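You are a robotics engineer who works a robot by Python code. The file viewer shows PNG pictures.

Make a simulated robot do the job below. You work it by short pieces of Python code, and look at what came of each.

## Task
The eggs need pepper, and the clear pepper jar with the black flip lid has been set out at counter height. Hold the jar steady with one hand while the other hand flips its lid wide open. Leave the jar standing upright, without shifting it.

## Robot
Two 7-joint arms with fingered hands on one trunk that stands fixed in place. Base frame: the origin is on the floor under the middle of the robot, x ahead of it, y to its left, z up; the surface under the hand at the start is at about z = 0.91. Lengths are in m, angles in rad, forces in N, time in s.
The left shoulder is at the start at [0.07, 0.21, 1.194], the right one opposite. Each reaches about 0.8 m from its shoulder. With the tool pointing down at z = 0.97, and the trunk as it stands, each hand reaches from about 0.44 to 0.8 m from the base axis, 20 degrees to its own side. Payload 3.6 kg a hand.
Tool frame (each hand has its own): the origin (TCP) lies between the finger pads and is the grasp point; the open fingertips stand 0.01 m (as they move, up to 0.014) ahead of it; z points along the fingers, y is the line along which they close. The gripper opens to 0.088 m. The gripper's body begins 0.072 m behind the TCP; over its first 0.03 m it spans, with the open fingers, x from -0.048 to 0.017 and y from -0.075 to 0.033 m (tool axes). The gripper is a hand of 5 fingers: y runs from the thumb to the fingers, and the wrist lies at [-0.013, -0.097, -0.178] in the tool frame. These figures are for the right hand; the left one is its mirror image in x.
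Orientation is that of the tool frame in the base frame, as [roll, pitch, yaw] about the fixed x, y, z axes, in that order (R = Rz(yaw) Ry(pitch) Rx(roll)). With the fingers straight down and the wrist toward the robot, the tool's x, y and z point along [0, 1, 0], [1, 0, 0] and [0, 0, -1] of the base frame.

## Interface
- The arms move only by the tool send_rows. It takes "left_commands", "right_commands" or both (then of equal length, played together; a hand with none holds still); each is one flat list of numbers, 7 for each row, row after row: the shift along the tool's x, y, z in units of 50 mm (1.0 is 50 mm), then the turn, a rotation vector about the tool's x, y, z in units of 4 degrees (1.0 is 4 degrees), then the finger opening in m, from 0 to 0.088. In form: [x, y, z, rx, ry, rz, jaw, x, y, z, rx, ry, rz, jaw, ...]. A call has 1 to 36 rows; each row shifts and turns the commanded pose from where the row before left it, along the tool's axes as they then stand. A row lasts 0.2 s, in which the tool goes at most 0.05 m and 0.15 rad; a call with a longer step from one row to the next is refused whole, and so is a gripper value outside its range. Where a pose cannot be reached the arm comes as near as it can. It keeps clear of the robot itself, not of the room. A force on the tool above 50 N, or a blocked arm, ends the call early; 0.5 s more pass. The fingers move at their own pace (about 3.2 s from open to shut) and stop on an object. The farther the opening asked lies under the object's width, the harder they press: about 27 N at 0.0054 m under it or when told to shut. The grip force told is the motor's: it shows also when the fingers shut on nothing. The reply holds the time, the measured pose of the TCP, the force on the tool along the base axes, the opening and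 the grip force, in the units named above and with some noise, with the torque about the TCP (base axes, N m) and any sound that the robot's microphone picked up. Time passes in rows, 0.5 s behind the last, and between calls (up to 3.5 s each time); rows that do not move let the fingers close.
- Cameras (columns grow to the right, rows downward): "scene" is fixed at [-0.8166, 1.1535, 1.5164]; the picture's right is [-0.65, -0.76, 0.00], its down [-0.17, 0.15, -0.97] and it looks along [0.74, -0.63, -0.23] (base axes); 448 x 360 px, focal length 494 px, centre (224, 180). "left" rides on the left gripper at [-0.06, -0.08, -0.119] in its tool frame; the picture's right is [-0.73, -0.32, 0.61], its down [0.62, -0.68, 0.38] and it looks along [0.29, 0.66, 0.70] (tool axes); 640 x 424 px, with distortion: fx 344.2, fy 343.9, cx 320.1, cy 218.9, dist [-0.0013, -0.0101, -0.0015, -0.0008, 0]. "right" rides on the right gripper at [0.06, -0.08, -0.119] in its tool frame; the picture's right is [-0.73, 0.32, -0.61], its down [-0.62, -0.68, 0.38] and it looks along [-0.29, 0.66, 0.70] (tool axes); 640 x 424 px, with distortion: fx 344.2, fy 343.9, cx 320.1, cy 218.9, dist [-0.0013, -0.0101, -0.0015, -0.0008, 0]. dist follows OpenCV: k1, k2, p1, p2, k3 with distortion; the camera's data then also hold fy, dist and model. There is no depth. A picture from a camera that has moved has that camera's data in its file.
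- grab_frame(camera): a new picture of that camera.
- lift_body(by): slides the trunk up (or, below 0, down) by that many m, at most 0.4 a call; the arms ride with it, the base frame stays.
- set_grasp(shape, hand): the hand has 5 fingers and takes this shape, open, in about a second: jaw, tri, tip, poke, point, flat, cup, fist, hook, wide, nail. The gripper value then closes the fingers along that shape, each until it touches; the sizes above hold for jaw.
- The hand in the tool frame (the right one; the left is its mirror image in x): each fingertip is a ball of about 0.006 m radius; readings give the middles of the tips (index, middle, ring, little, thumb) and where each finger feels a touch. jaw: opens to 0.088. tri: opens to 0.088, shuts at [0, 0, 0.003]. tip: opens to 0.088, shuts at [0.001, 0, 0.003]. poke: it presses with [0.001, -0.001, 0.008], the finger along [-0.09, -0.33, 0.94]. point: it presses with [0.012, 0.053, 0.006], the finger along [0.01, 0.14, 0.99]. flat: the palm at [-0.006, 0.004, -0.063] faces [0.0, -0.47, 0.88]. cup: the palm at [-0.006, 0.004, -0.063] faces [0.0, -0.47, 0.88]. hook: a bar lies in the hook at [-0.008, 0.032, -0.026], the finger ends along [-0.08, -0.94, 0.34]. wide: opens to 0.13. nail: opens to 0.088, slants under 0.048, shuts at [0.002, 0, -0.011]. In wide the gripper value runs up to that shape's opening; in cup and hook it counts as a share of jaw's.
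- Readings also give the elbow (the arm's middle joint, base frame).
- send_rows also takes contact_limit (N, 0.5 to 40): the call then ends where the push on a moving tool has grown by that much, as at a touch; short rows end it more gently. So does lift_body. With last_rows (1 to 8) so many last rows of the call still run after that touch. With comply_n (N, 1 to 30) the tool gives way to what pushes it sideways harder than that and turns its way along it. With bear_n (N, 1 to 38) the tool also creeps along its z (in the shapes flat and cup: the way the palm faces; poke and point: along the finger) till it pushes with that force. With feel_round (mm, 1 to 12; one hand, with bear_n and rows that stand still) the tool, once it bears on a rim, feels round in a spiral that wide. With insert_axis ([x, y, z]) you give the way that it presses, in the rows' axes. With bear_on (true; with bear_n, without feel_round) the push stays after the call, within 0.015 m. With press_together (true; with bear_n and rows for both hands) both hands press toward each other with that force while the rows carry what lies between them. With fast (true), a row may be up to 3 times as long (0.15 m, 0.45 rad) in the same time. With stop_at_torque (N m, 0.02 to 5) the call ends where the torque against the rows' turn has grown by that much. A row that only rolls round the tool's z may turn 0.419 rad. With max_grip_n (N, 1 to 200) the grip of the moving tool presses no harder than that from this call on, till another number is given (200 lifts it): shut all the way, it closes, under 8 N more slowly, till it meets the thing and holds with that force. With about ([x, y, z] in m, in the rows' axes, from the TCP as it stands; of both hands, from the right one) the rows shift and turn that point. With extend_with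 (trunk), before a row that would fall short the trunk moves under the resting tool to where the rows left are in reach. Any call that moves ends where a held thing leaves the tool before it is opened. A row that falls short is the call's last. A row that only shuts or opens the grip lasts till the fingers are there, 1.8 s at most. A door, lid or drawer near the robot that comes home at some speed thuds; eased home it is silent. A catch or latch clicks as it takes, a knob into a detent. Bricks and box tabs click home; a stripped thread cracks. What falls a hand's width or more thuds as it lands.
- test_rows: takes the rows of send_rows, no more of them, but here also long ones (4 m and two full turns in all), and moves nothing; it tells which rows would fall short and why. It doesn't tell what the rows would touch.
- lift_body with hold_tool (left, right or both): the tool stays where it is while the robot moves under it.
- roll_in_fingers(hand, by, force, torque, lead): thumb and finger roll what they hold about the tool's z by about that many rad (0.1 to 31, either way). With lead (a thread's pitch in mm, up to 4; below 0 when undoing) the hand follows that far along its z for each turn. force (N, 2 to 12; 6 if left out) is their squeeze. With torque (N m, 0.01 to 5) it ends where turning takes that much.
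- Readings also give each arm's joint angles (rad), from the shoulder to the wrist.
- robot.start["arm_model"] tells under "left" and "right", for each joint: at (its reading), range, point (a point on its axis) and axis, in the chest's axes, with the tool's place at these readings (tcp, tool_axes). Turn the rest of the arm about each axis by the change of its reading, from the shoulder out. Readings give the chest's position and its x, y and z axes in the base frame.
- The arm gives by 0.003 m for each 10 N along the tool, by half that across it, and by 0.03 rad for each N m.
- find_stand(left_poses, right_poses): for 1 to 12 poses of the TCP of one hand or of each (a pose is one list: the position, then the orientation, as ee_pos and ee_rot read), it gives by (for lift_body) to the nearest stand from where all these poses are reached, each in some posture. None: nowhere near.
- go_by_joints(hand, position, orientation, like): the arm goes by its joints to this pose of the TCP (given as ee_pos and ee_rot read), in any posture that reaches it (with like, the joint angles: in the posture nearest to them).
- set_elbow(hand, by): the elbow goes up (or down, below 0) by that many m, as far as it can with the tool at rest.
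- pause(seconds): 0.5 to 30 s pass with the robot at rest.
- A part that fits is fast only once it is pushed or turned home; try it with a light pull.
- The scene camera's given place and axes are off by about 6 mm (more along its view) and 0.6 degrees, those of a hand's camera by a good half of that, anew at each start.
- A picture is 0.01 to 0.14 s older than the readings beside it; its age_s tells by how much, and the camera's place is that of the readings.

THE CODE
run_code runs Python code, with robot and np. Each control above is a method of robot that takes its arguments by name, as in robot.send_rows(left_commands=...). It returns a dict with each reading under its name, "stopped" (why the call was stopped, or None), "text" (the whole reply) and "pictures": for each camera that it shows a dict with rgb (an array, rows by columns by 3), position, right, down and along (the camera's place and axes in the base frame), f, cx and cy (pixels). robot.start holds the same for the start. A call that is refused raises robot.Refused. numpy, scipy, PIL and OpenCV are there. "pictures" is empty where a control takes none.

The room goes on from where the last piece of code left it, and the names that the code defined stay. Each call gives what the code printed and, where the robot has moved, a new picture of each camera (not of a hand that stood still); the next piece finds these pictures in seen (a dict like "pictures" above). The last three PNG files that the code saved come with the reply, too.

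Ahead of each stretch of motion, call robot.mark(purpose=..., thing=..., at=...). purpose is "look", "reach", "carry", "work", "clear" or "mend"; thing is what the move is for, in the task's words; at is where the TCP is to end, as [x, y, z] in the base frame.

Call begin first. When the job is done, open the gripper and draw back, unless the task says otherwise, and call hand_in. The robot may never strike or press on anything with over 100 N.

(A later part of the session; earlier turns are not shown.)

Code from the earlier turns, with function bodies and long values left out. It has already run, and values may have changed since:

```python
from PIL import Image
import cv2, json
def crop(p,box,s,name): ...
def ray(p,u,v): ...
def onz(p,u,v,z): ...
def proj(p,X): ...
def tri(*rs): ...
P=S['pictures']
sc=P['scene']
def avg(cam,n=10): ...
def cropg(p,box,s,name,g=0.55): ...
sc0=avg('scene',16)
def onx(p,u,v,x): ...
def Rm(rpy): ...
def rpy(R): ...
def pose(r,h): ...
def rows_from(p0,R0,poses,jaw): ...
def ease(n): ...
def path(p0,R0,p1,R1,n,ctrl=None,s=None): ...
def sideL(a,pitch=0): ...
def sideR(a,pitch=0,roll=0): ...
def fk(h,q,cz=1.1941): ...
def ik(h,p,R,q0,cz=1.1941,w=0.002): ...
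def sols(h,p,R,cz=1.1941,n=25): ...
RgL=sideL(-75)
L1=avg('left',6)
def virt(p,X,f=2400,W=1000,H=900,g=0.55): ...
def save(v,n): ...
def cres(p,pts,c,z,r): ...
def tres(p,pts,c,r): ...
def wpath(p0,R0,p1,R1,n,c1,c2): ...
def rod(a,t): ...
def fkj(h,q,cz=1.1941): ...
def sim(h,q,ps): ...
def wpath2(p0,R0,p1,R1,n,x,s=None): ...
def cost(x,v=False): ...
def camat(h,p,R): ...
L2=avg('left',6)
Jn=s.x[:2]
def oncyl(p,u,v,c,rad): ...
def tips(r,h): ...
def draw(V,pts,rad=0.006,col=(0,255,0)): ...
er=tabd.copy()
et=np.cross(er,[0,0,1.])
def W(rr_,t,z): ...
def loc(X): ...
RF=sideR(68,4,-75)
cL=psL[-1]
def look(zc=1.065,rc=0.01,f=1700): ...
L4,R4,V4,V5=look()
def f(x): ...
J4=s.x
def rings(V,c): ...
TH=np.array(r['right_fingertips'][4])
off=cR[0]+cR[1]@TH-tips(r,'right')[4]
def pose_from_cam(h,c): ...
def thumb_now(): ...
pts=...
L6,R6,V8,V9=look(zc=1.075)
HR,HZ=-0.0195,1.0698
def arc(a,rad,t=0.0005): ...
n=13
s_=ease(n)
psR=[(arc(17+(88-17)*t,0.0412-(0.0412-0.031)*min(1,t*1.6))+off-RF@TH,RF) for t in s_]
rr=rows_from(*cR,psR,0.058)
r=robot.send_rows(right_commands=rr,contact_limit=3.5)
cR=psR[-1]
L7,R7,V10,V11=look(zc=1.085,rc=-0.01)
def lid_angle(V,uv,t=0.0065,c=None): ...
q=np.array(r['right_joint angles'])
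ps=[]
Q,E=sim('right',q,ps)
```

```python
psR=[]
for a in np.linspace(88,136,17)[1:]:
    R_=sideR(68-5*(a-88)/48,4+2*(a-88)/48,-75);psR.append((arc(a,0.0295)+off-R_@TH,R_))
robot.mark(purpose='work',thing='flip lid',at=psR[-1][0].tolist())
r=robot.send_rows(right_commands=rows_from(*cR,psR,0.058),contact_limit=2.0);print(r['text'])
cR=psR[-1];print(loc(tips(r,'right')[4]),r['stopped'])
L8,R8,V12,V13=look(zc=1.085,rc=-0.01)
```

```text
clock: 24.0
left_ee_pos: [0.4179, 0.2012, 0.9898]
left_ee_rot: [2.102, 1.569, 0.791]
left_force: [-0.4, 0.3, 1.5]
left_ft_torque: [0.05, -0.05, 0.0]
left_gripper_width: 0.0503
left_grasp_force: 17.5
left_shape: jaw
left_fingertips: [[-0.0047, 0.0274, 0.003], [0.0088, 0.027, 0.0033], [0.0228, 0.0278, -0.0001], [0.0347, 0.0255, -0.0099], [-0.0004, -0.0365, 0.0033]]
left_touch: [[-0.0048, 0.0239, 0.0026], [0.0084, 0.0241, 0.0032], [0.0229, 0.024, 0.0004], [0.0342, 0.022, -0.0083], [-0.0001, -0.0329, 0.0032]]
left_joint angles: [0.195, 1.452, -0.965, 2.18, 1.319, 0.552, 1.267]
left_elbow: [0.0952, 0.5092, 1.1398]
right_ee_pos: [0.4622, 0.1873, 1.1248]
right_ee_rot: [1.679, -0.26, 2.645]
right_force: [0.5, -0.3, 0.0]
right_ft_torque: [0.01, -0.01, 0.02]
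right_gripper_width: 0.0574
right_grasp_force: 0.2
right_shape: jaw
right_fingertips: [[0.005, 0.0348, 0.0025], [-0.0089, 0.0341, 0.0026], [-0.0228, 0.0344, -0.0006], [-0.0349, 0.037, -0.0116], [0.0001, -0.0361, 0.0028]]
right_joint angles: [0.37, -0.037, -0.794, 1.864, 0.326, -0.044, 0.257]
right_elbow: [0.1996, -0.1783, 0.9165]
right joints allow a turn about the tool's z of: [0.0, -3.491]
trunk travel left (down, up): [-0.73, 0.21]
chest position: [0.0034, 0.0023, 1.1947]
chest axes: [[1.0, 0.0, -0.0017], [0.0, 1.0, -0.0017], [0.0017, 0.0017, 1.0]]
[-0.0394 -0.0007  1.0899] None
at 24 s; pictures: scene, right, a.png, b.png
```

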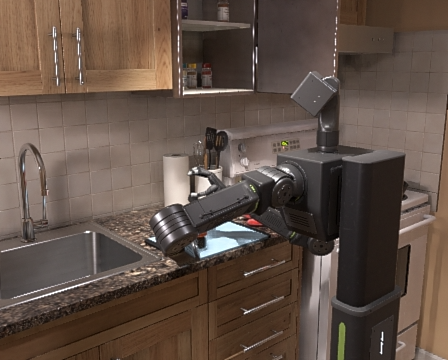

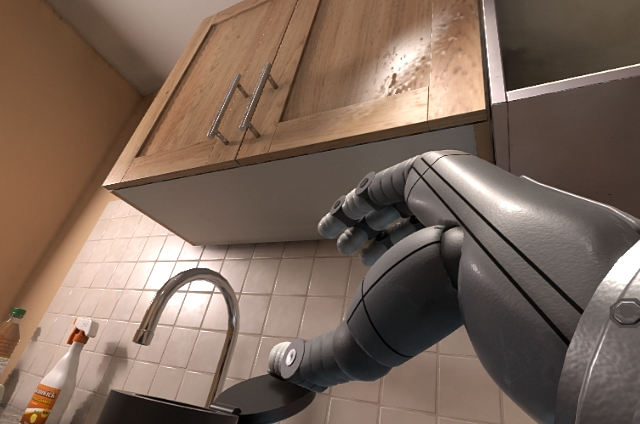

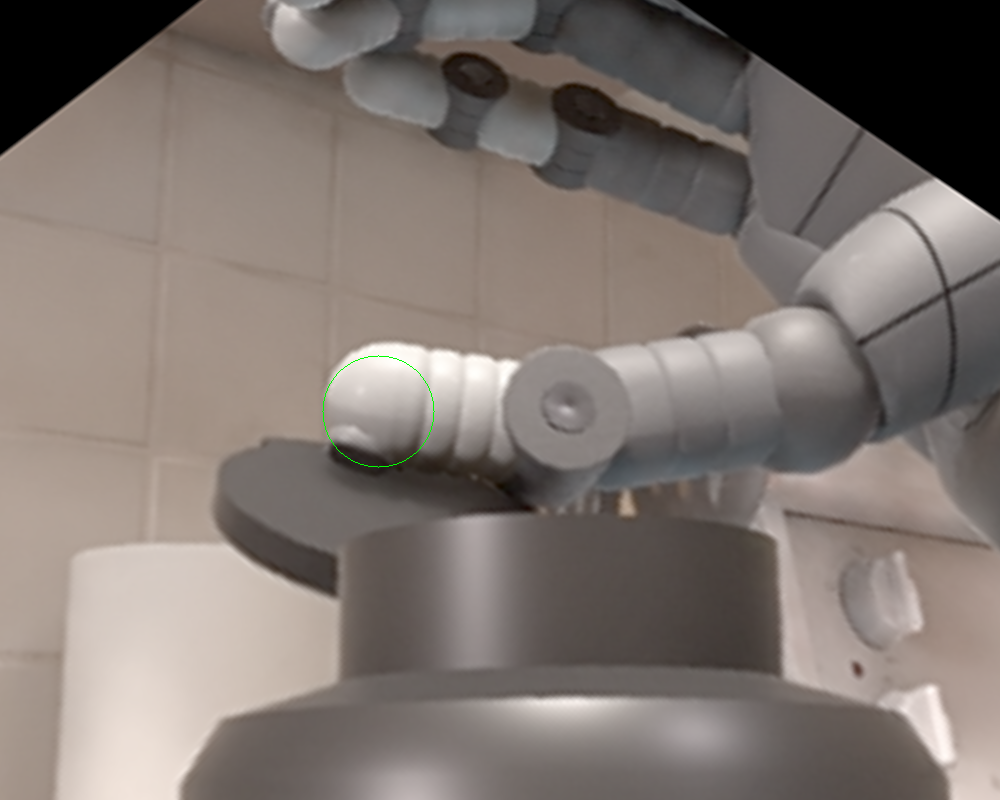

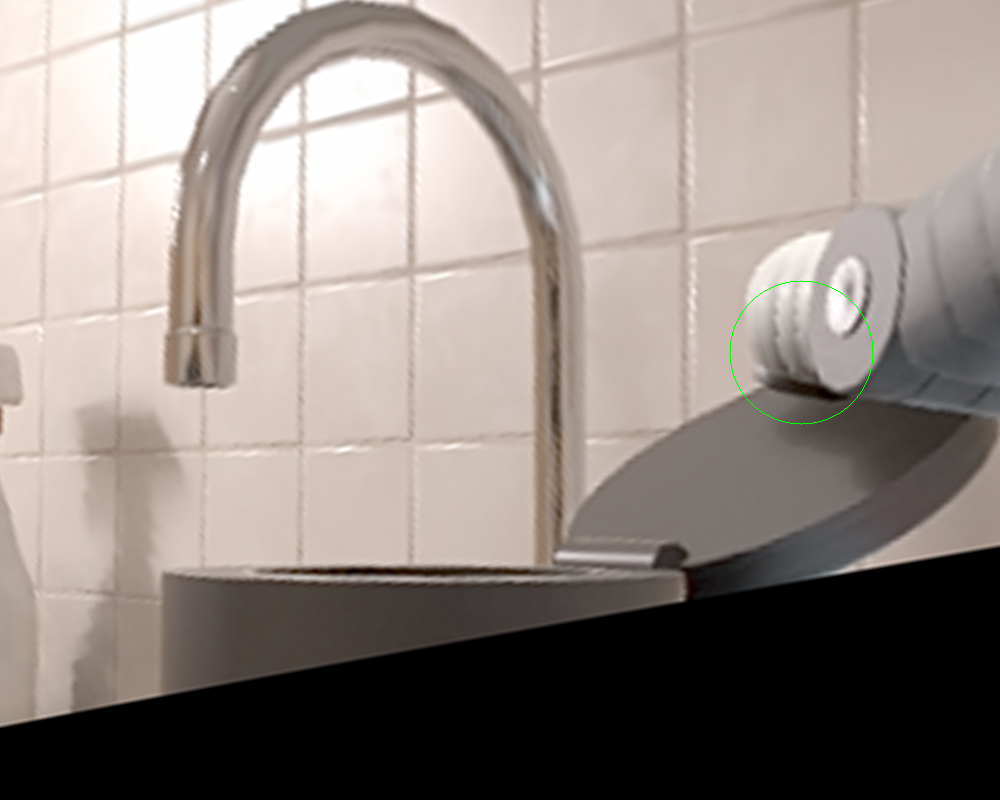

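```python
print(lid_angle(V12,(262,442)))
R_=cR[1]
psR=[(arc(a,0.0295)+off-R_@TH,R_) for a in np.linspace(136,155,8)[1:]]
robot.mark(purpose='work',thing='flip lid',at=psR[-1][0].tolist())
r=robot.send_rows(right_commands=rows_from(*cR,psR,0.058),contact_limit=2.0);print(r['text'])
cR=psR[-1];print(loc(tips(r,'right')[4]),r['stopped'])
L9,R9,V14,V15=look(zc=1.08,rc=-0.02)
```

```text
(np.float64(149.0), np.float64(9.740605164796929))
clock: 25.6
left_ee_pos: [0.418, 0.201, 0.99]
left_ee_rot: [-2.773, 1.57, 2.2]
left_force: [2.3, 0.1, 0.7]
left_ft_torque: [0.02, 0.03, -0.01]
left_gripper_width: 0.0497
left_grasp_force: 18.1
left_shape: jaw
left_fingertips: [[-0.0043, 0.0264, 0.0037], [0.0088, 0.027, 0.0033], [0.0228, 0.0278, -0.0001], [0.0361, 0.0257, -0.0105], [-0.0009, -0.0353, 0.0033]]
left_touch: [[-0.0045, 0.0234, 0.0039], [0.0089, 0.0239, 0.0024], [0.0226, 0.0228, 0.0003], [0.0364, 0.0219, -0.0092], [-0.0017, -0.0321, 0.0028]]
left_joint angles: [0.195, 1.452, -0.965, 2.18, 1.321, 0.55, 1.267]
left_elbow: [0.0952, 0.5092, 1.1398]
right_ee_pos: [0.464, 0.1856, 1.1229]
right_ee_rot: [1.68, -0.262, 2.644]
right_force: [-0.6, 0.5, 3.3]
right_ft_torque: [0.03, 0.05, -0.01]
right_gripper_width: 0.0591
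right_grasp_force: 0.1
right_shape: jaw
right_fingertips: [[0.005, 0.0348, 0.0025], [-0.0089, 0.0341, 0.0026], [-0.0228, 0.0344, -0.0006], [-0.0349, 0.037, -0.0116], [-0.0004, -0.0342, 0.0027]]
right_touch: [-, -, -, -, [-0.0046, -0.039, 0.0019]]
right_joint angles: [0.375, -0.031, -0.794, 1.854, 0.33, -0.035, 0.26]
right_elbow: [0.2013, -0.1782, 0.9179]
right joints allow a turn about the tool's z of: [0.0, -3.491]
trunk travel left (down, up): [-0.73, 0.21]
chest position: [0.0032, 0.0021, 1.1948]
chest axes: [[1.0, 0.0, -0.0016], [0.0, 1.0, -0.0015], [0.0016, 0.0015, 1.0]]
stopped in row 5 (right hand): the force on the tool changed by as much as was asked; the commanded pose now lies on the row's line, as far along as the tool got
[-0.0424 -0.0021  1.0897] stopped in row 5 (right hand): the force on the tool changed by as much as was asked; the commanded pose now lies on the row's line, as far along as the tool got
at 26 s; pictures: scene, a.png, b.png
```

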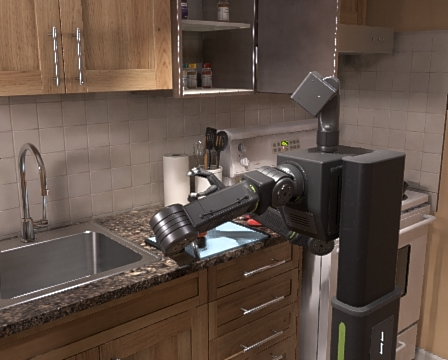

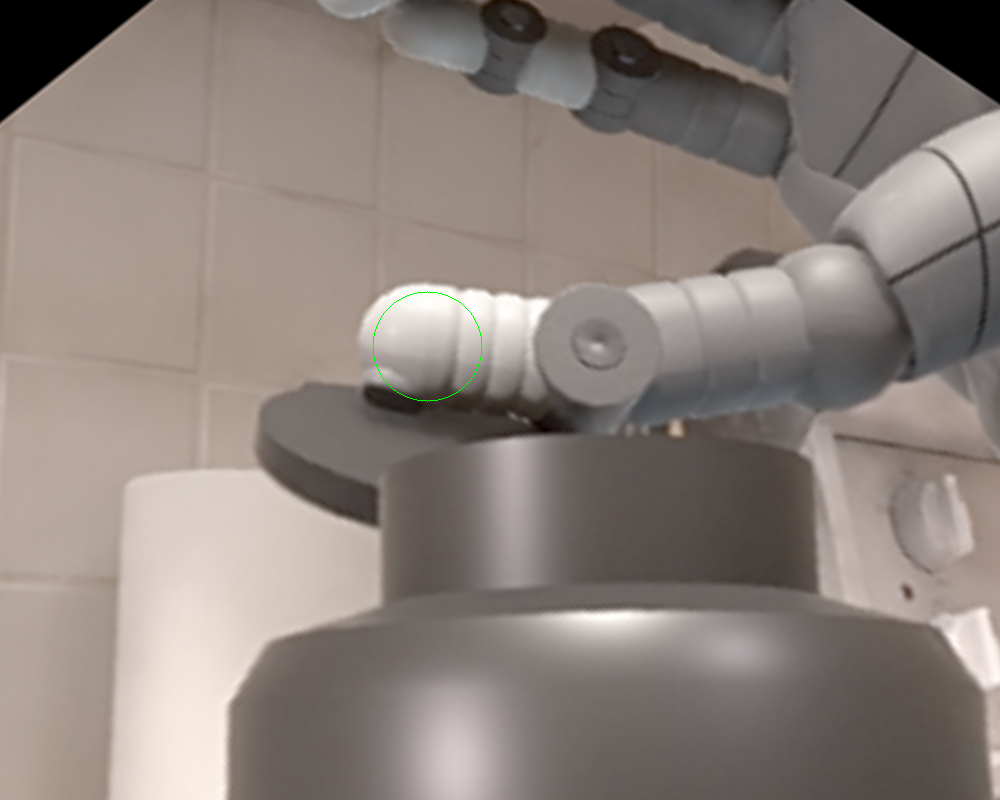

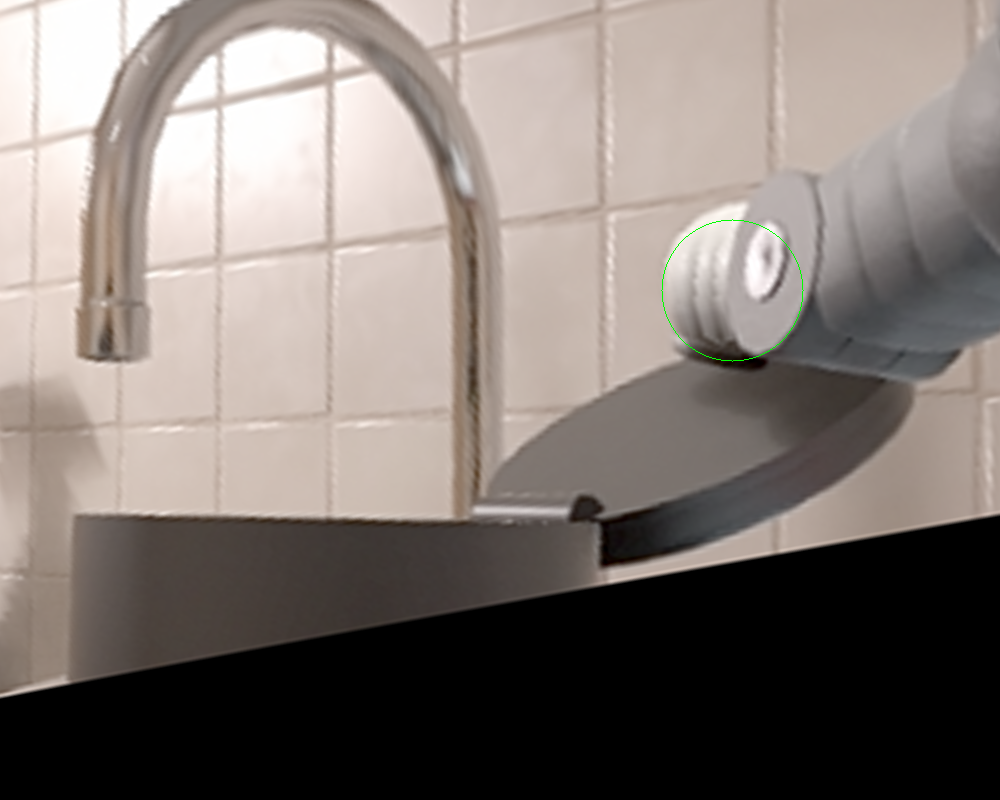

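```python
pR,RR=pose(r,'right')
end=pR+np.array([-0.045,-0.125,0.025])
psR=path(pR,RR,end,sideR(68,10,-72),10,ctrl=pR+np.array([-0.012,-0.01,0.035]))
rr=rows_from(pR,RR,psR,[0.058]*3+[0.088]*7);print(robot.test_rows(right_commands=rr)['text'])
robot.mark(purpose='clear',thing='flip lid',at=end.tolist())
r=robot.send_rows(right_commands=rr);print(r['text'])
L10=avg('left',5)
a=virt(L4,[*Jn,1.0],f=650,W=500,H=900,g=0.8);b=virt(L10,[*Jn,1.0],f=650,W=500,H=900,g=0.8)
Image.fromarray(np.hstack([rings(a,Jn),rings(b,Jn)])).save('a.png')
```

```text
every row is in reach
right fingertips at the last pose, as now bent (base frame): [[0.428, 0.068, 1.182], [0.44, 0.062, 1.178], [0.451, 0.054, 1.174], [0.458, 0.039, 1.174], [0.409, 0.063, 1.116]]
clock: 27.8
left_ee_pos: [0.4184, 0.201, 0.9909]
left_ee_rot: [2.102, 1.569, 0.791]
left_force: [-0.2, -1.1, 1.1]
left_ft_torque: [0.0, 0.0, 0.01]
left_gripper_width: 0.0497
left_grasp_force: 17.9
left_shape: jaw
left_fingertips: [[-0.0043, 0.0264, 0.0037], [0.0088, 0.027, 0.0033], [0.0235, 0.0277, 0.001], [0.0351, 0.0251, -0.0109], [0.0002, -0.0359, 0.0028]]
left_touch: [[-0.0042, 0.0239, 0.0026], [0.0089, 0.0244, 0.0032], [0.023, 0.0237, 0.0016], [0.0352, 0.0219, -0.0087], [-0.0001, -0.0326, 0.0024]]
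left_joint angles: [0.197, 1.452, -0.965, 2.18, 1.319, 0.55, 1.267]
left_elbow: [0.0952, 0.5092, 1.1398]
right_ee_pos: [0.4306, 0.0988, 1.1498]
right_ee_rot: [1.741, -0.292, 2.684]
right_force: [1.2, -0.4, -0.8]
right_ft_torque: [0.01, 0.03, 0.02]
right_gripper_width: 0.0809
right_grasp_force: 0.1
right_shape: jaw
right_fingertips: [[0.0046, 0.0509, 0.002], [-0.0091, 0.0492, 0.0029], [-0.0233, 0.0509, -0.0003], [-0.0361, 0.0462, -0.0154], [-0.0001, -0.0493, 0.001]]
right_joint angles: [0.344, 0.236, -0.693, 2.21, 0.468, -0.241, 0.375]
right_elbow: [0.1967, -0.2673, 0.9167]
right joints allow a turn about the tool's z of: [0.349, -3.665]
the right forearm leant on something, up to 17 N
trunk travel left (down, up): [-0.73, 0.21]
chest position: [0.0019, 0.0027, 1.1955]
chest axes: [[1.0, 0.0, -0.0009], [0.0, 1.0, -0.0023], [0.0009, 0.0023, 1.0]]
stops so far: 1
stopped in row 10 (right hand): the arm was blocked (forearm on something outside); the commanded pose is now the measured one
at 28 s; pictures: scene, right, a.png
```

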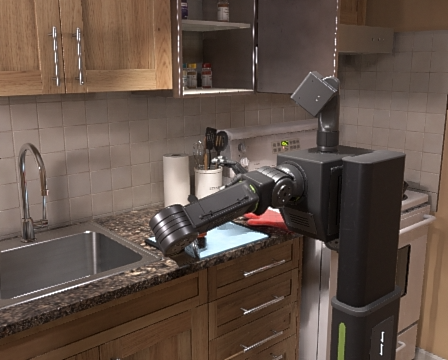

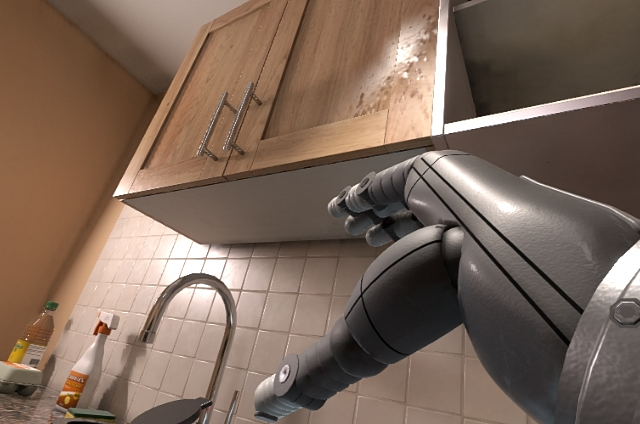

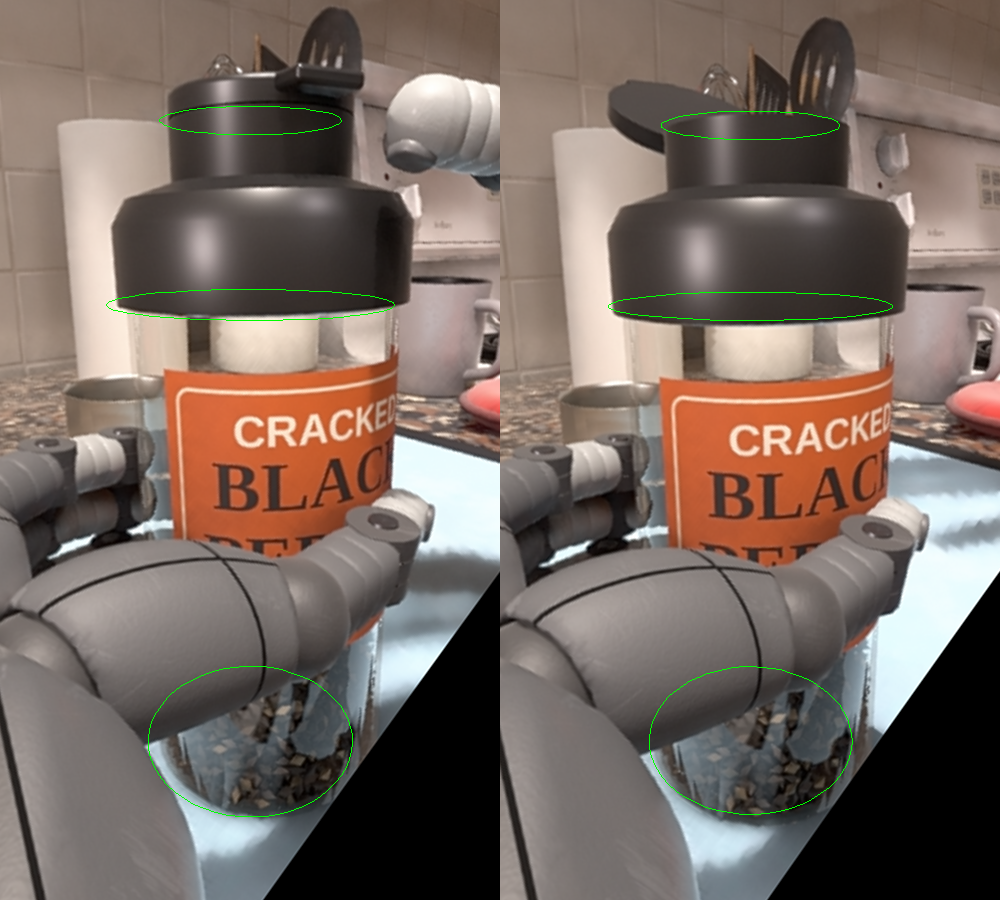

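```python
sc1=avg('scene',10)
print(proj(sc,r['right_elbow']))
cropg(sc0,(230,150,448,300),5,'a.png',0.75);cropg(sc1,(230,150,448,300),5,'b.png',0.75)
# top view of the counter/stove front from the right start picture
xs=np.linspace(0.65,0.15,900);ys=np.linspace(0.0,-0.55,990)
G=np.stack([np.repeat(xs[:,None],990,1),np.repeat(ys[None],900,0),np.full((900,990),0.91)],-1)
uv=proj(P['right'],G.reshape(-1,3)).reshape(900,990,2).astype(np.float32)
Image.fromarray(cv2.remap(np.asarray(P['right']['rgb']),uv[...,0],uv[...,1],cv2.INTER_LINEAR)).save('c.png')
for uv_ in [(430,192),(402,205),(305,236)]: print(uv_,onz(sc,*uv_,0.91))
for x in (0.2,0.23,0.26): print(x,onx(sc,434,216,x),onx(sc,402,231,x))
```

```text
[[339.3254 233.2583]]
(430, 192) [ 0.2852 -1.1035  0.91  ]
(402, 205) [ 0.2545 -0.7957  0.91  ]
(305, 236) [ 0.2708 -0.1655  0.91  ]
0.2 [ 0.2    -0.9902  0.8326] [ 0.2    -0.7149  0.8228]
0.23 [ 0.23   -1.0535  0.8125] [ 0.23   -0.7701  0.8023]
0.26 [ 0.26   -1.1168  0.7923] [ 0.26   -0.8252  0.7818]
at 31 s; pictures: a.png, b.png, c.png
```

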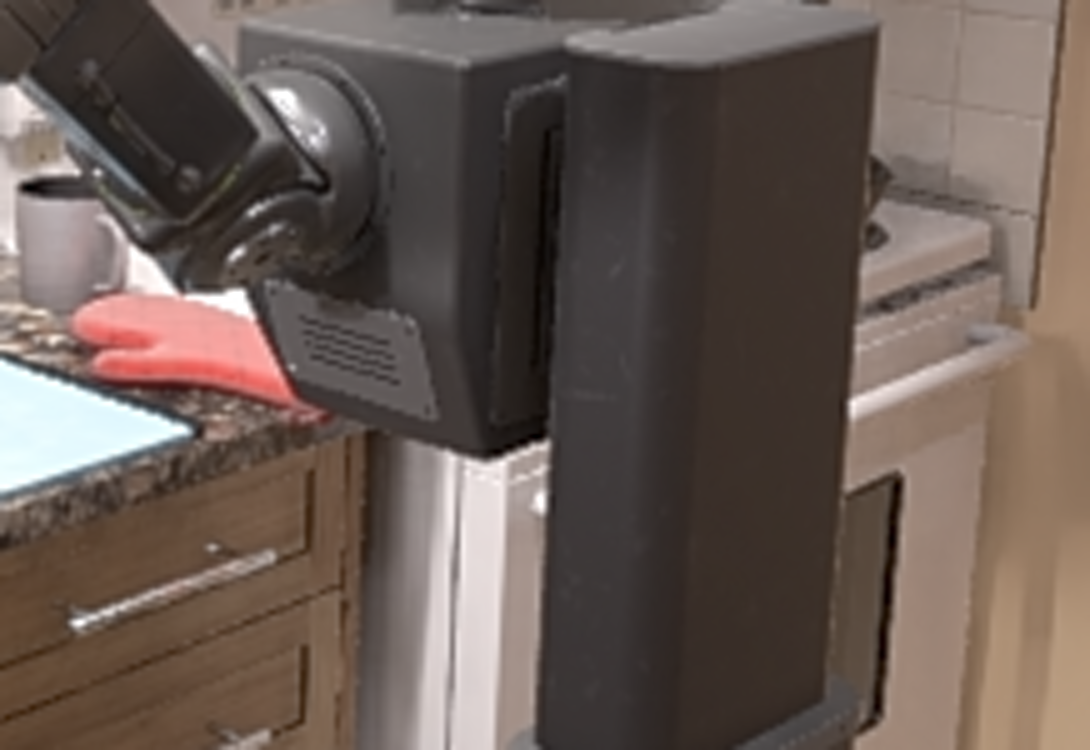

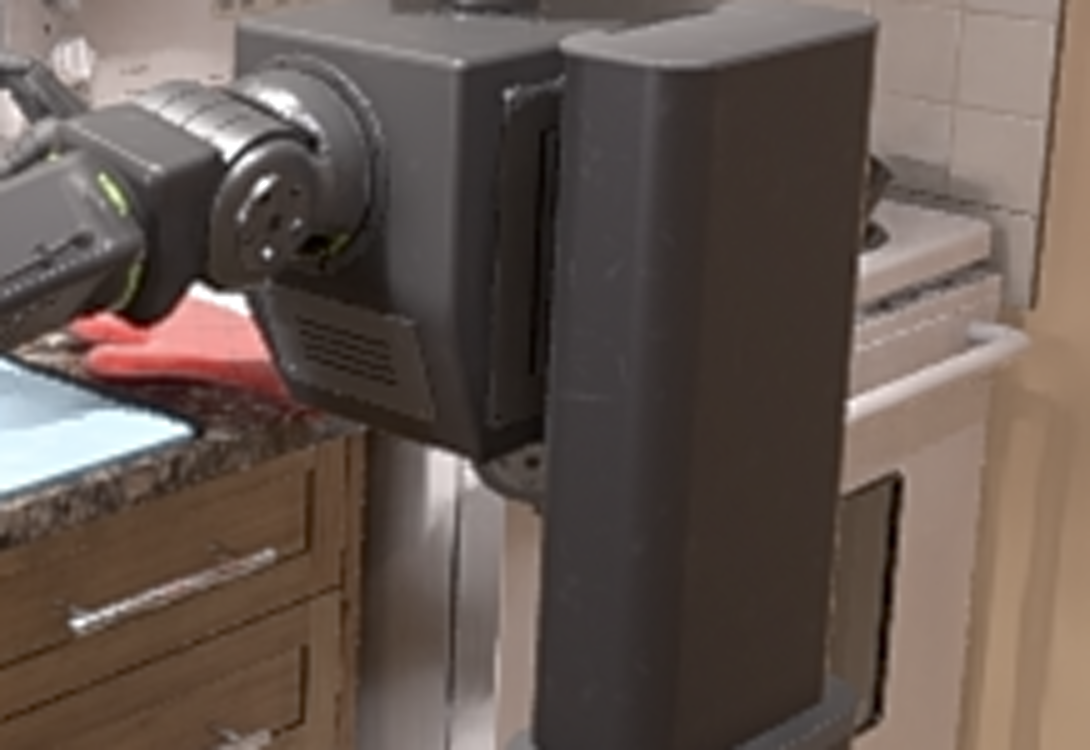

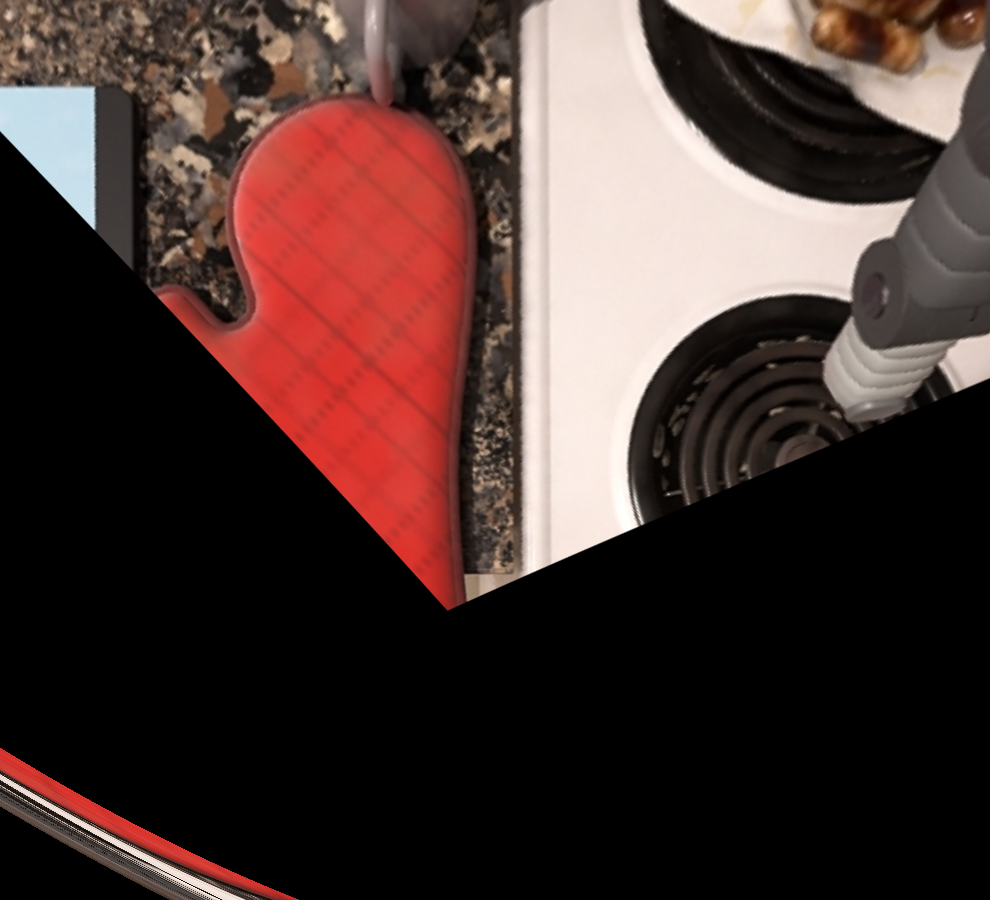

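```python
pR,RR=pose(r,'right');q=np.array(r['right_joint angles'])
for d,Rn in [((-0.06,0.01,0),RR),((-0.09,-0.005,-0.01),RR),((-0.08,-0.005,-0.02),RR),((-0.10,-0.01,-0.02),sideR(78,8,-75))]:
    end=pR+np.array(d);ps=path(pR,RR,end,Rn,8,ctrl=pR+np.array([-0.03,0.015,-0.003]))
    Q,E=sim('right',q,[(pR,RR)]+ps);print(d,E[:,0].round(3).tolist(),E[-1,1],Q[-1].round(2))
    print(robot.test_rows(right_commands=rows_from(pR,RR,ps,0.088))['text'])
```

```text
(-0.06, 0.01, 0) [[0.194, -0.262, 0.917], [0.19, -0.259, 0.915], [0.185, -0.254, 0.912], [0.177, -0.25, 0.908], [0.169, -0.246, 0.905], [0.161, -0.243, 0.902], [0.153, -0.241, 0.899], [0.147, -0.24, 0.898], [0.144, -0.239, 0.897]] [ 0.2798 -0.0602  1.0836] [ 0.17  0.16 -0.74  2.36  0.34 -0.33  0.32]
every row is in reach
right fingertips at the last pose, as now bent (base frame): [[0.383, 0.113, 1.199], [0.395, 0.108, 1.194], [0.407, 0.1, 1.192], [0.41, 0.08, 1.187], [0.354, 0.108, 1.103]]
(-0.09, -0.005, -0.01) [[0.194, -0.262, 0.917], [0.19, -0.259, 0.915], [0.184, -0.255, 0.912], [0.174, -0.252, 0.907], [0.161, -0.25, 0.903], [0.147, -0.25, 0.899], [0.132, -0.252, 0.895], [0.119, -0.255, 0.893], [0.11, -0.258, 0.893]] [ 0.2498 -0.0752  1.0736] [ 0.07  0.22 -0.75  2.46  0.32 -0.31  0.3 ]
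every row is in reach
right fingertips at the last pose, as now bent (base frame): [[0.353, 0.098, 1.188], [0.365, 0.093, 1.184], [0.377, 0.085, 1.182], [0.38, 0.065, 1.177], [0.324, 0.093, 1.093]]
(-0.08, -0.005, -0.02) [[0.194, -0.262, 0.917], [0.19, -0.259, 0.915], [0.184, -0.255, 0.912], [0.174, -0.252, 0.908], [0.162, -0.251, 0.903], [0.149, -0.253, 0.9], [0.135, -0.257, 0.897], [0.123, -0.262, 0.895], [0.115, -0.265, 0.894]] [ 0.2598 -0.0752  1.0636] [ 0.08  0.24 -0.75  2.41  0.34 -0.26  0.3 ]
every row is in reach
right fingertips at the last pose, as now bent (base frame): [[0.363, 0.098, 1.178], [0.375, 0.093, 1.174], [0.386, 0.085, 1.172], [0.39, 0.065, 1.167], [0.334, 0.093, 1.083]]
(-0.1, -0.01, -0.02) [[0.194, -0.262, 0.917], [0.194, -0.264, 0.918], [0.194, -0.269, 0.919], [0.193, -0.276, 0.92], [0.189, -0.286, 0.921], [0.184, -0.298, 0.922], [0.177, -0.311, 0.923], [0.171, -0.322, 0.925], [0.166, -0.33, 0.927]] [ 0.2785 -0.094   1.0587] [ 0.28  0.47 -0.86  2.38  0.54 -0.07  0.37]
every row is in reach
right fingertips at the last pose, as now bent (base frame): [[0.34, 0.095, 1.179], [0.353, 0.093, 1.175], [0.366, 0.087, 1.173], [0.374, 0.068, 1.168], [0.316, 0.086, 1.082]]
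at 33 s; pictures: scene
```

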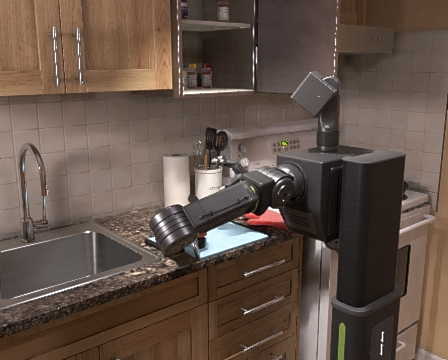

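```python
end=pR+np.array([-0.075,0.010,0.0]);psR=path(pR,RR,end,RR,8,ctrl=pR+np.array([-0.03,0.018,0.0]))
rr=rows_from(pR,RR,psR,0.088);t_=robot.test_rows(right_commands=rr)['text'];print(t_)
assert t_.startswith('every row')
robot.mark(purpose='mend',thing='right arm, away from the stove corner',at=end.tolist())
r=robot.send_rows(right_commands=rr);print(r['text'])
pL,RL=pose(r,'left');qL=np.array(r['left_joint angles'])
endL=cL[0]-0.12*RgL[:,2]+[0,0,0.05]
psL=path(cL[0],RgL,endL,RgL,10,ctrl=cL[0]-0.07*RgL[:,2]-0.004*RgL[:,1])
Q,E=sim('left',qL,psL);print(E[::3].round(3))
```

```text
every row is in reach
right fingertips at the last pose, as now bent (base frame): [[0.368, 0.113, 1.198], [0.381, 0.108, 1.194], [0.392, 0.1, 1.192], [0.395, 0.08, 1.187], [0.339, 0.108, 1.103]]
clock: 37.3
left_ee_pos: [0.4184, 0.2001, 0.9914]
left_ee_rot: [2.102, 1.569, 0.791]
left_force: [0.5, 0.1, 0.2]
left_ft_torque: [-0.03, -0.05, 0.03]
left_gripper_width: 0.0502
left_grasp_force: 18.1
left_shape: jaw
left_fingertips: [[-0.0043, 0.0264, 0.0037], [0.0088, 0.027, 0.0033], [0.0224, 0.0285, 0.0001], [0.0353, 0.0256, -0.0096], [0.0002, -0.0374, 0.0024]]
left_touch: [[-0.0052, 0.0245, 0.0029], [0.0091, 0.0225, 0.0029], [0.0233, 0.0231, 0.0005], [0.0353, 0.0221, -0.0095], [-0.0003, -0.0328, 0.0029]]
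left_joint angles: [0.195, 1.452, -0.965, 2.178, 1.318, 0.55, 1.271]
left_elbow: [0.0952, 0.5092, 1.1398]
right_ee_pos: [0.3567, 0.1071, 1.1499]
right_ee_rot: [1.742, -0.293, 2.685]
right_force: [-0.2, -0.5, -0.7]
right_ft_torque: [0.0, 0.02, -0.01]
right_gripper_width: 0.0809
right_grasp_force: 0.0
right_shape: jaw
right_fingertips: [[0.0046, 0.0509, 0.002], [-0.0091, 0.0492, 0.0029], [-0.0233, 0.0509, -0.0003], [-0.0359, 0.0476, -0.0162], [-0.0001, -0.0493, 0.001]]
right_joint angles: [0.126, 0.157, -0.752, 2.416, 0.312, -0.353, 0.311]
right_elbow: [0.1257, -0.2384, 0.8909]
right joints allow a turn about the tool's z of: [0.349, -3.665]
the right forearm leant on something, up to 10 N
trunk travel left (down, up): [-0.73, 0.21]
chest position: [0.0016, 0.0006, 1.1949]
chest axes: [[1.0, 0.0, -0.0011], [0.0, 1.0, -0.0013], [0.0011, 0.0013, 1.0]]
stops so far: 1
[[[0.096 0.513 1.143]
  [0.278 0.353 0.977]]

 [[0.087 0.517 1.18 ]
  [0.265 0.393 0.984]]

 [[0.079 0.516 1.227]
  [0.254 0.437 1.006]]

 [[0.074 0.512 1.257]
  [0.249 0.462 1.027]]]
at 37 s; pictures: scene, right
```

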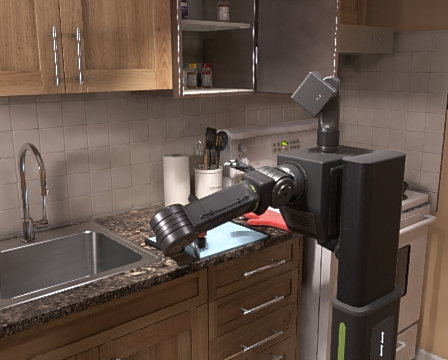

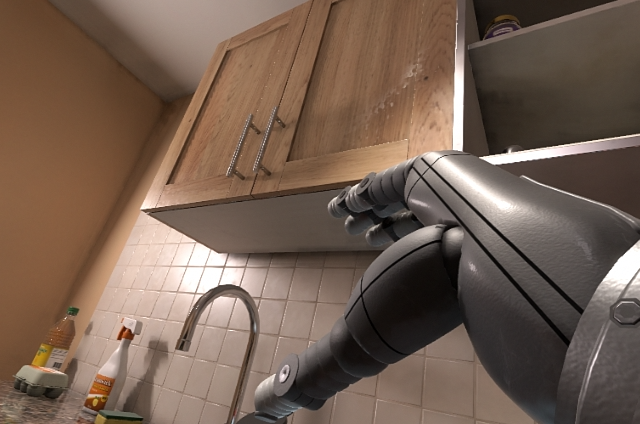

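```python
low=cL[0]+[0,0,-0.0012]
psL=[(low,RgL)]*9+path(low,RgL,endL,RgL,11,ctrl=cL[0]-0.07*RgL[:,2]-0.006*RgL[:,1])
jl=[0.0]*2+[0.088]*18
rl=rows_from(*cL,psL,jl);t_=robot.test_rows(left_commands=rl)['text'];print(t_)
assert t_.startswith('every row')
robot.mark(purpose='clear',thing='pepper jar',at=endL.tolist())
r=robot.send_rows(left_commands=rl);print(r['text'])
L11=avg('left',6)
a=virt(L1,[*Jn,1.0],f=1100,W=520,H=900,g=0.8);b=virt(L11,[*Jn,1.0],f=1100,W=520,H=900,g=0.8)
Image.fromarray(np.hstack([rings(a,Jn),rings(b,Jn)])).save('a.png')
sc2=avg('scene',10)
im=np.hstack([cv2.resize(s_['rgb'][185:262,170:226],None,fx=9,fy=9,interpolation=cv2.INTER_CUBIC) for s_ in(sc0,sc2)])
Image.fromarray(np.clip(im,0,255).astype(np.uint8)).save('b.png')
cropg(sc2,(230,150,448,300),5,'c.png',0.75)
```

```text
every row is in reach
left fingertips at the last pose, as now bent (base frame): [[0.415, 0.318, 1.046], [0.415, 0.319, 1.032], [0.415, 0.322, 1.018], [0.41, 0.332, 1.005], [0.354, 0.303, 1.042]]
clock: 45.5
left_ee_pos: [0.3876, 0.317, 1.0408]
left_ee_rot: [-2.773, 1.57, 2.2]
left_force: [0.3, -0.5, 0.0]
left_ft_torque: [0.0, 0.0, -0.01]
left_gripper_width: 0.082
left_grasp_force: 0.1
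left_shape: jaw
left_fingertips: [[-0.0048, 0.0483, 0.0037], [0.0085, 0.0505, 0.002], [0.023, 0.0501, 0.0005], [0.0365, 0.049, -0.0173], [0.0005, -0.0506, 0.0013]]
left_joint angles: [0.143, 1.868, -1.033, 2.098, 1.089, 0.922, 1.744]
left_elbow: [0.077, 0.5091, 1.2609]
right_ee_pos: [0.3569, 0.1072, 1.1499]
right_ee_rot: [1.741, -0.291, 2.685]
right_force: [0.1, 0.8, -0.6]
right_ft_torque: [-0.02, 0.02, -0.03]
right_gripper_width: 0.0809
right_grasp_force: 0.1
right_shape: jaw
right_fingertips: [[0.0046, 0.0509, 0.002], [-0.0091, 0.0492, 0.0029], [-0.0233, 0.0509, -0.0003], [-0.0359, 0.0476, -0.0162], [-0.0001, -0.0493, 0.001]]
right_joint angles: [0.127, 0.159, -0.752, 2.416, 0.314, -0.351, 0.311]
right_elbow: [0.1319, -0.241, 0.895]
left joints allow a turn about the tool's z of: [1.047, -1.047]
trunk travel left (down, up): [-0.73, 0.21]
chest position: [0.0017, 0.0009, 1.1949]
chest axes: [[1.0, 0.0, -0.0012], [0.0, 1.0, -0.0015], [0.0012, 0.0015, 1.0]]
stops so far: 1
at 47 s; pictures: scene, left, a.png, b.png, c.png
```

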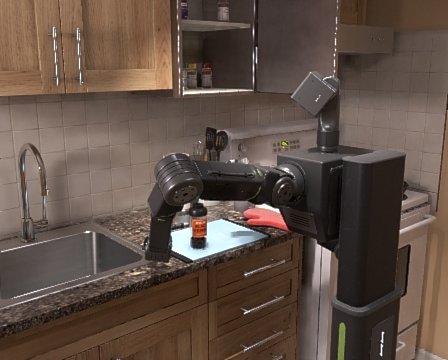

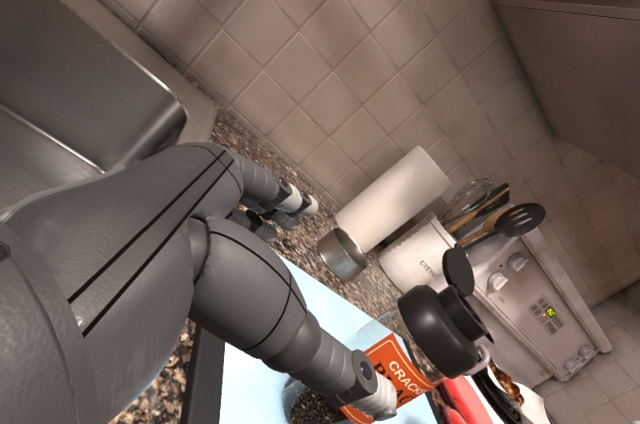

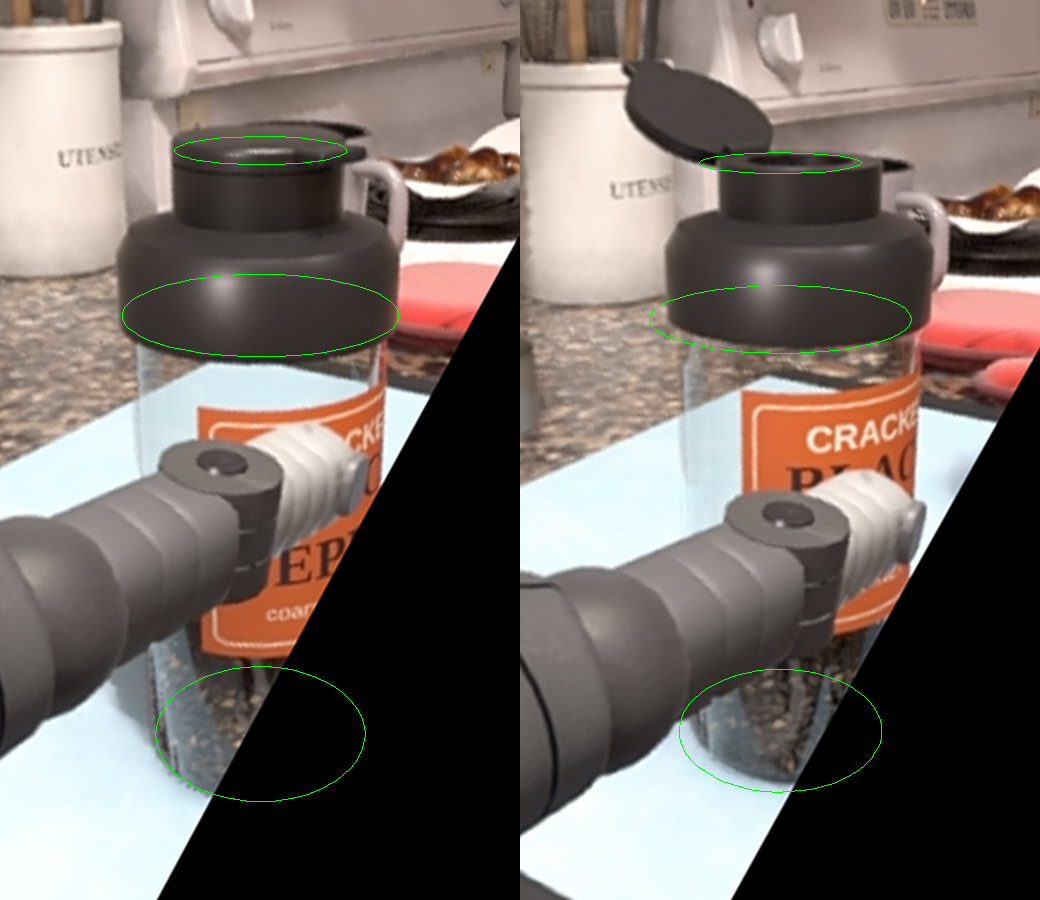

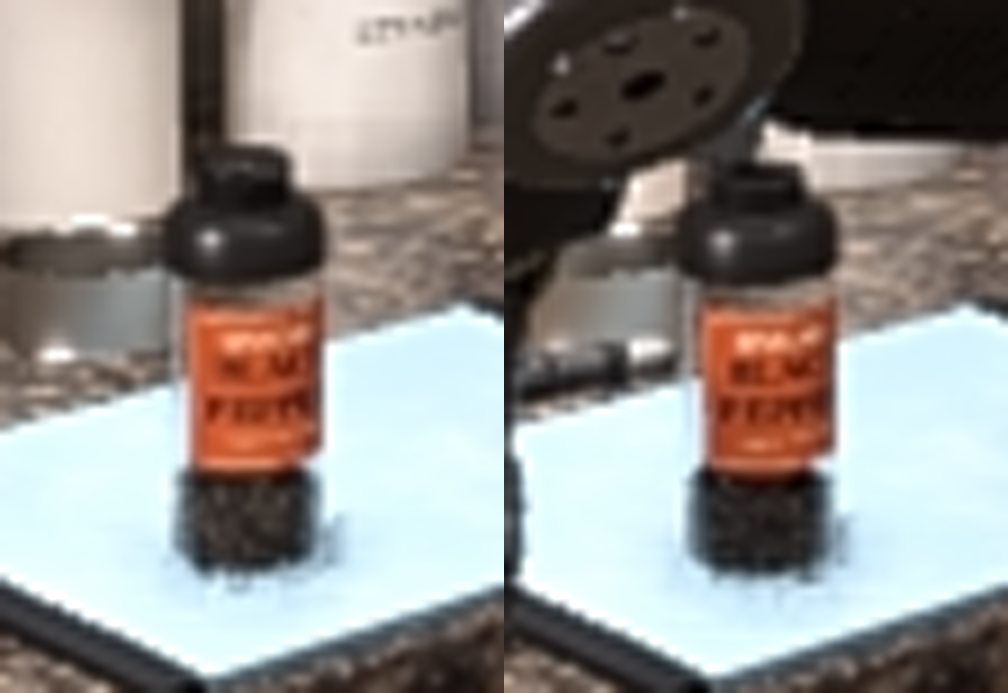

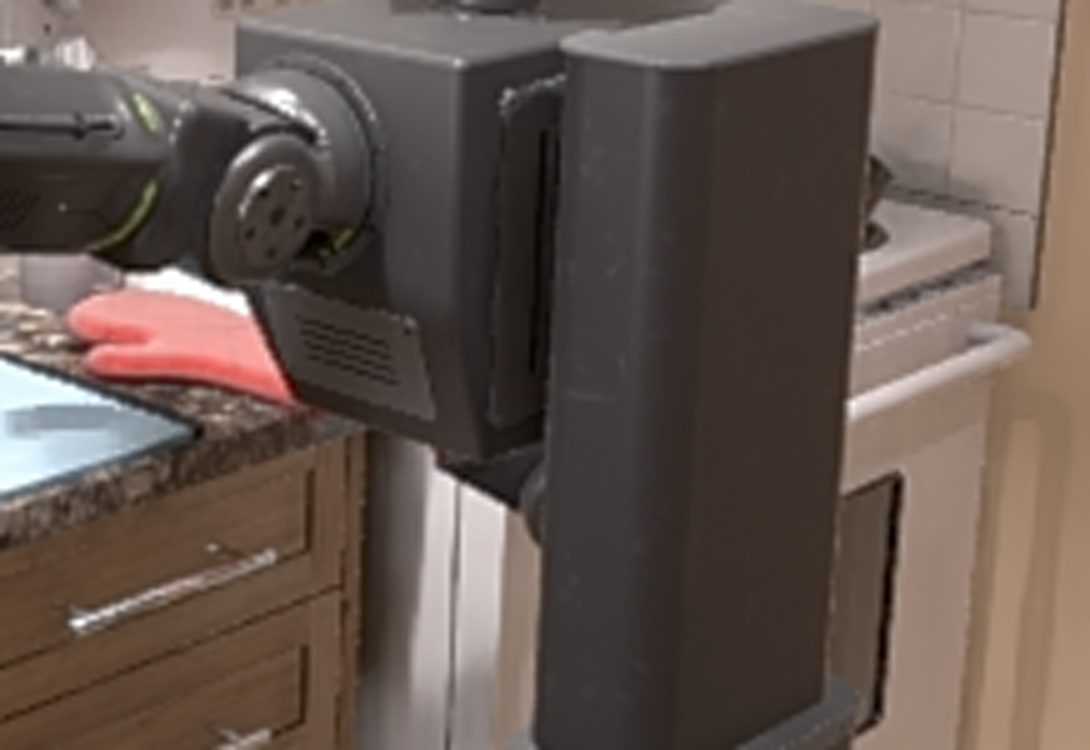

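```python
ims=[virt(p,[0.56,-0.17,0.95],f=1100,W=500,H=330,g=0.8)['rgb'] for p in (L2,L4,L6,L7,L8,L10)]
Image.fromarray(np.vstack([np.hstack(ims[0:2]),np.hstack(ims[2:4]),np.hstack(ims[4:6])])).save('a.png')
for s_ in (sc0,sc2):
    a=s_['rgb'];m=(a[...,0]-a[...,1]>70);m[:,:240]=0;m[:200]=0;m[245:]=0;m[:,305:]=0
    ys,xs=np.nonzero(m);print(xs.min(),xs.max(),xs.mean(),ys.mean(),onz(sc,xs.mean(),ys.mean(),0.925))
V=virt(L11,[*Jn,1.06],f=2400);save(V,'b.png')
```

```text
245 288 265.7 218.76724137931035 [ 0.4726 -0.169   0.925 ]
244 287 264.8747826086956 217.91652173913045 [ 0.4824 -0.1743  0.925 ]
at 47 s; pictures: a.png, b.png
```

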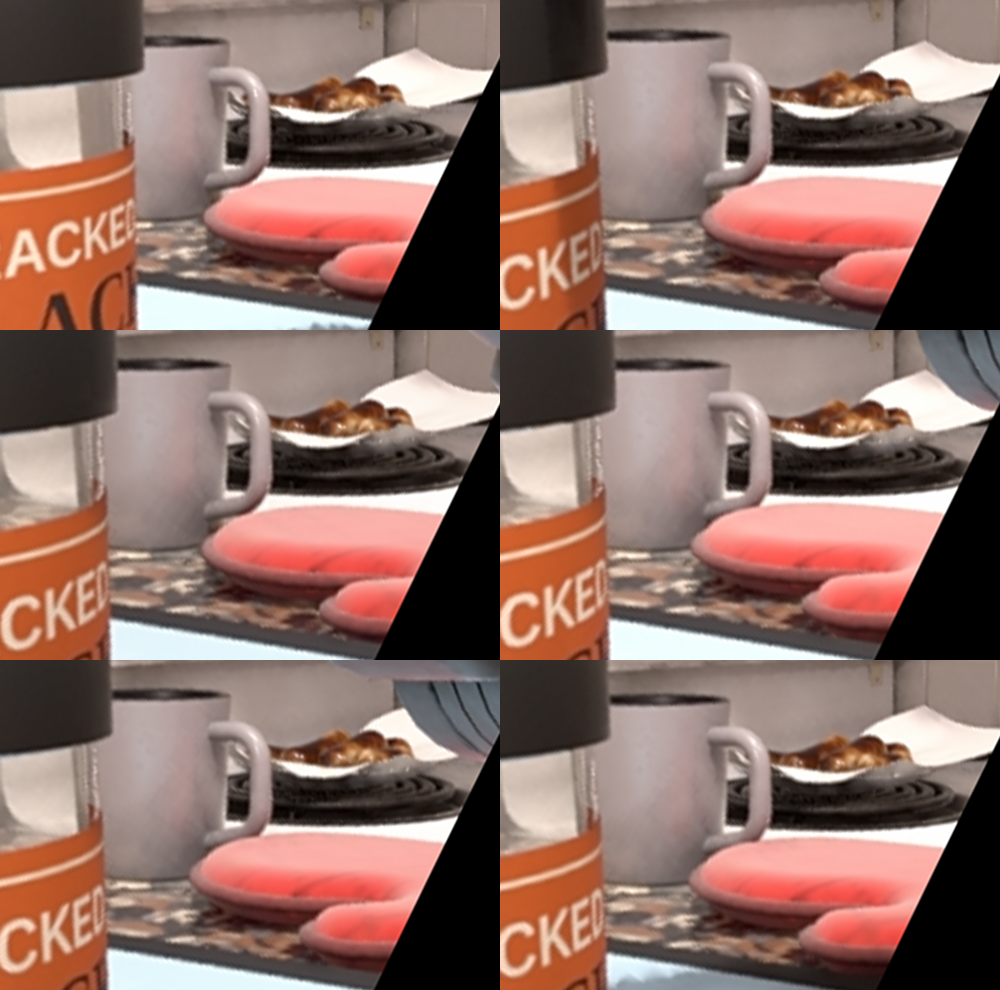

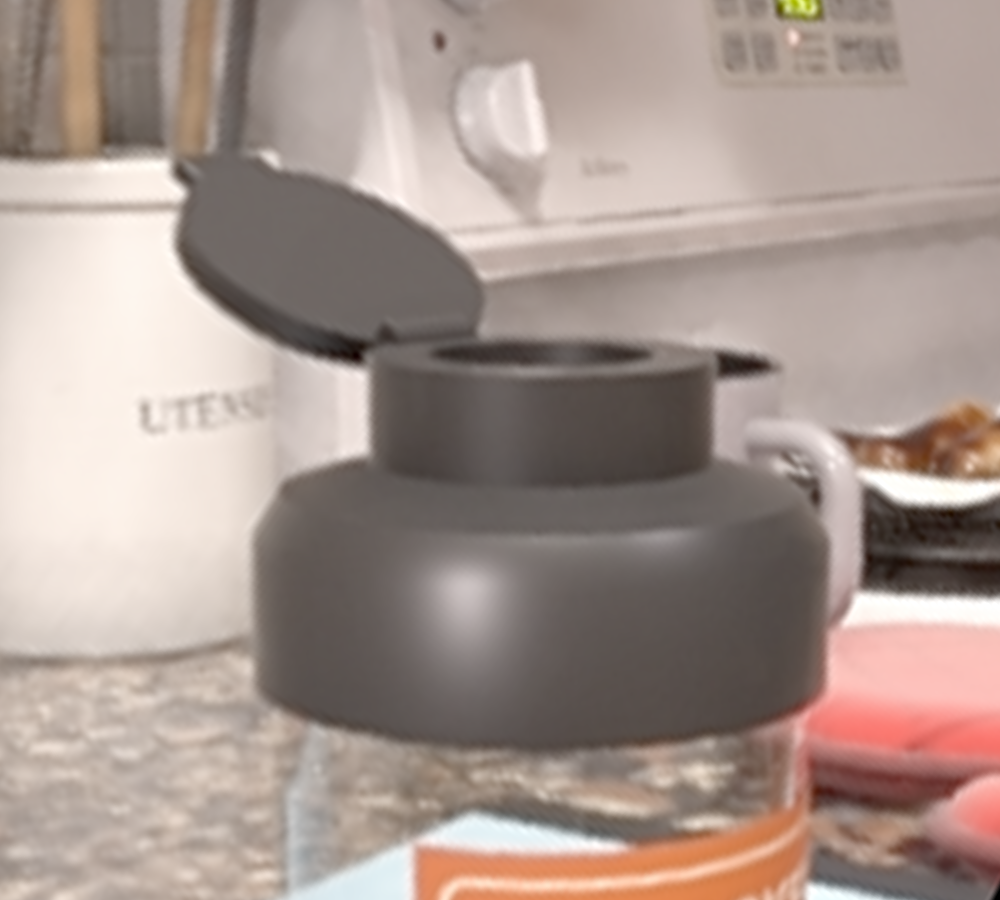

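Request:
hand_in()

```text
Handed in.
```

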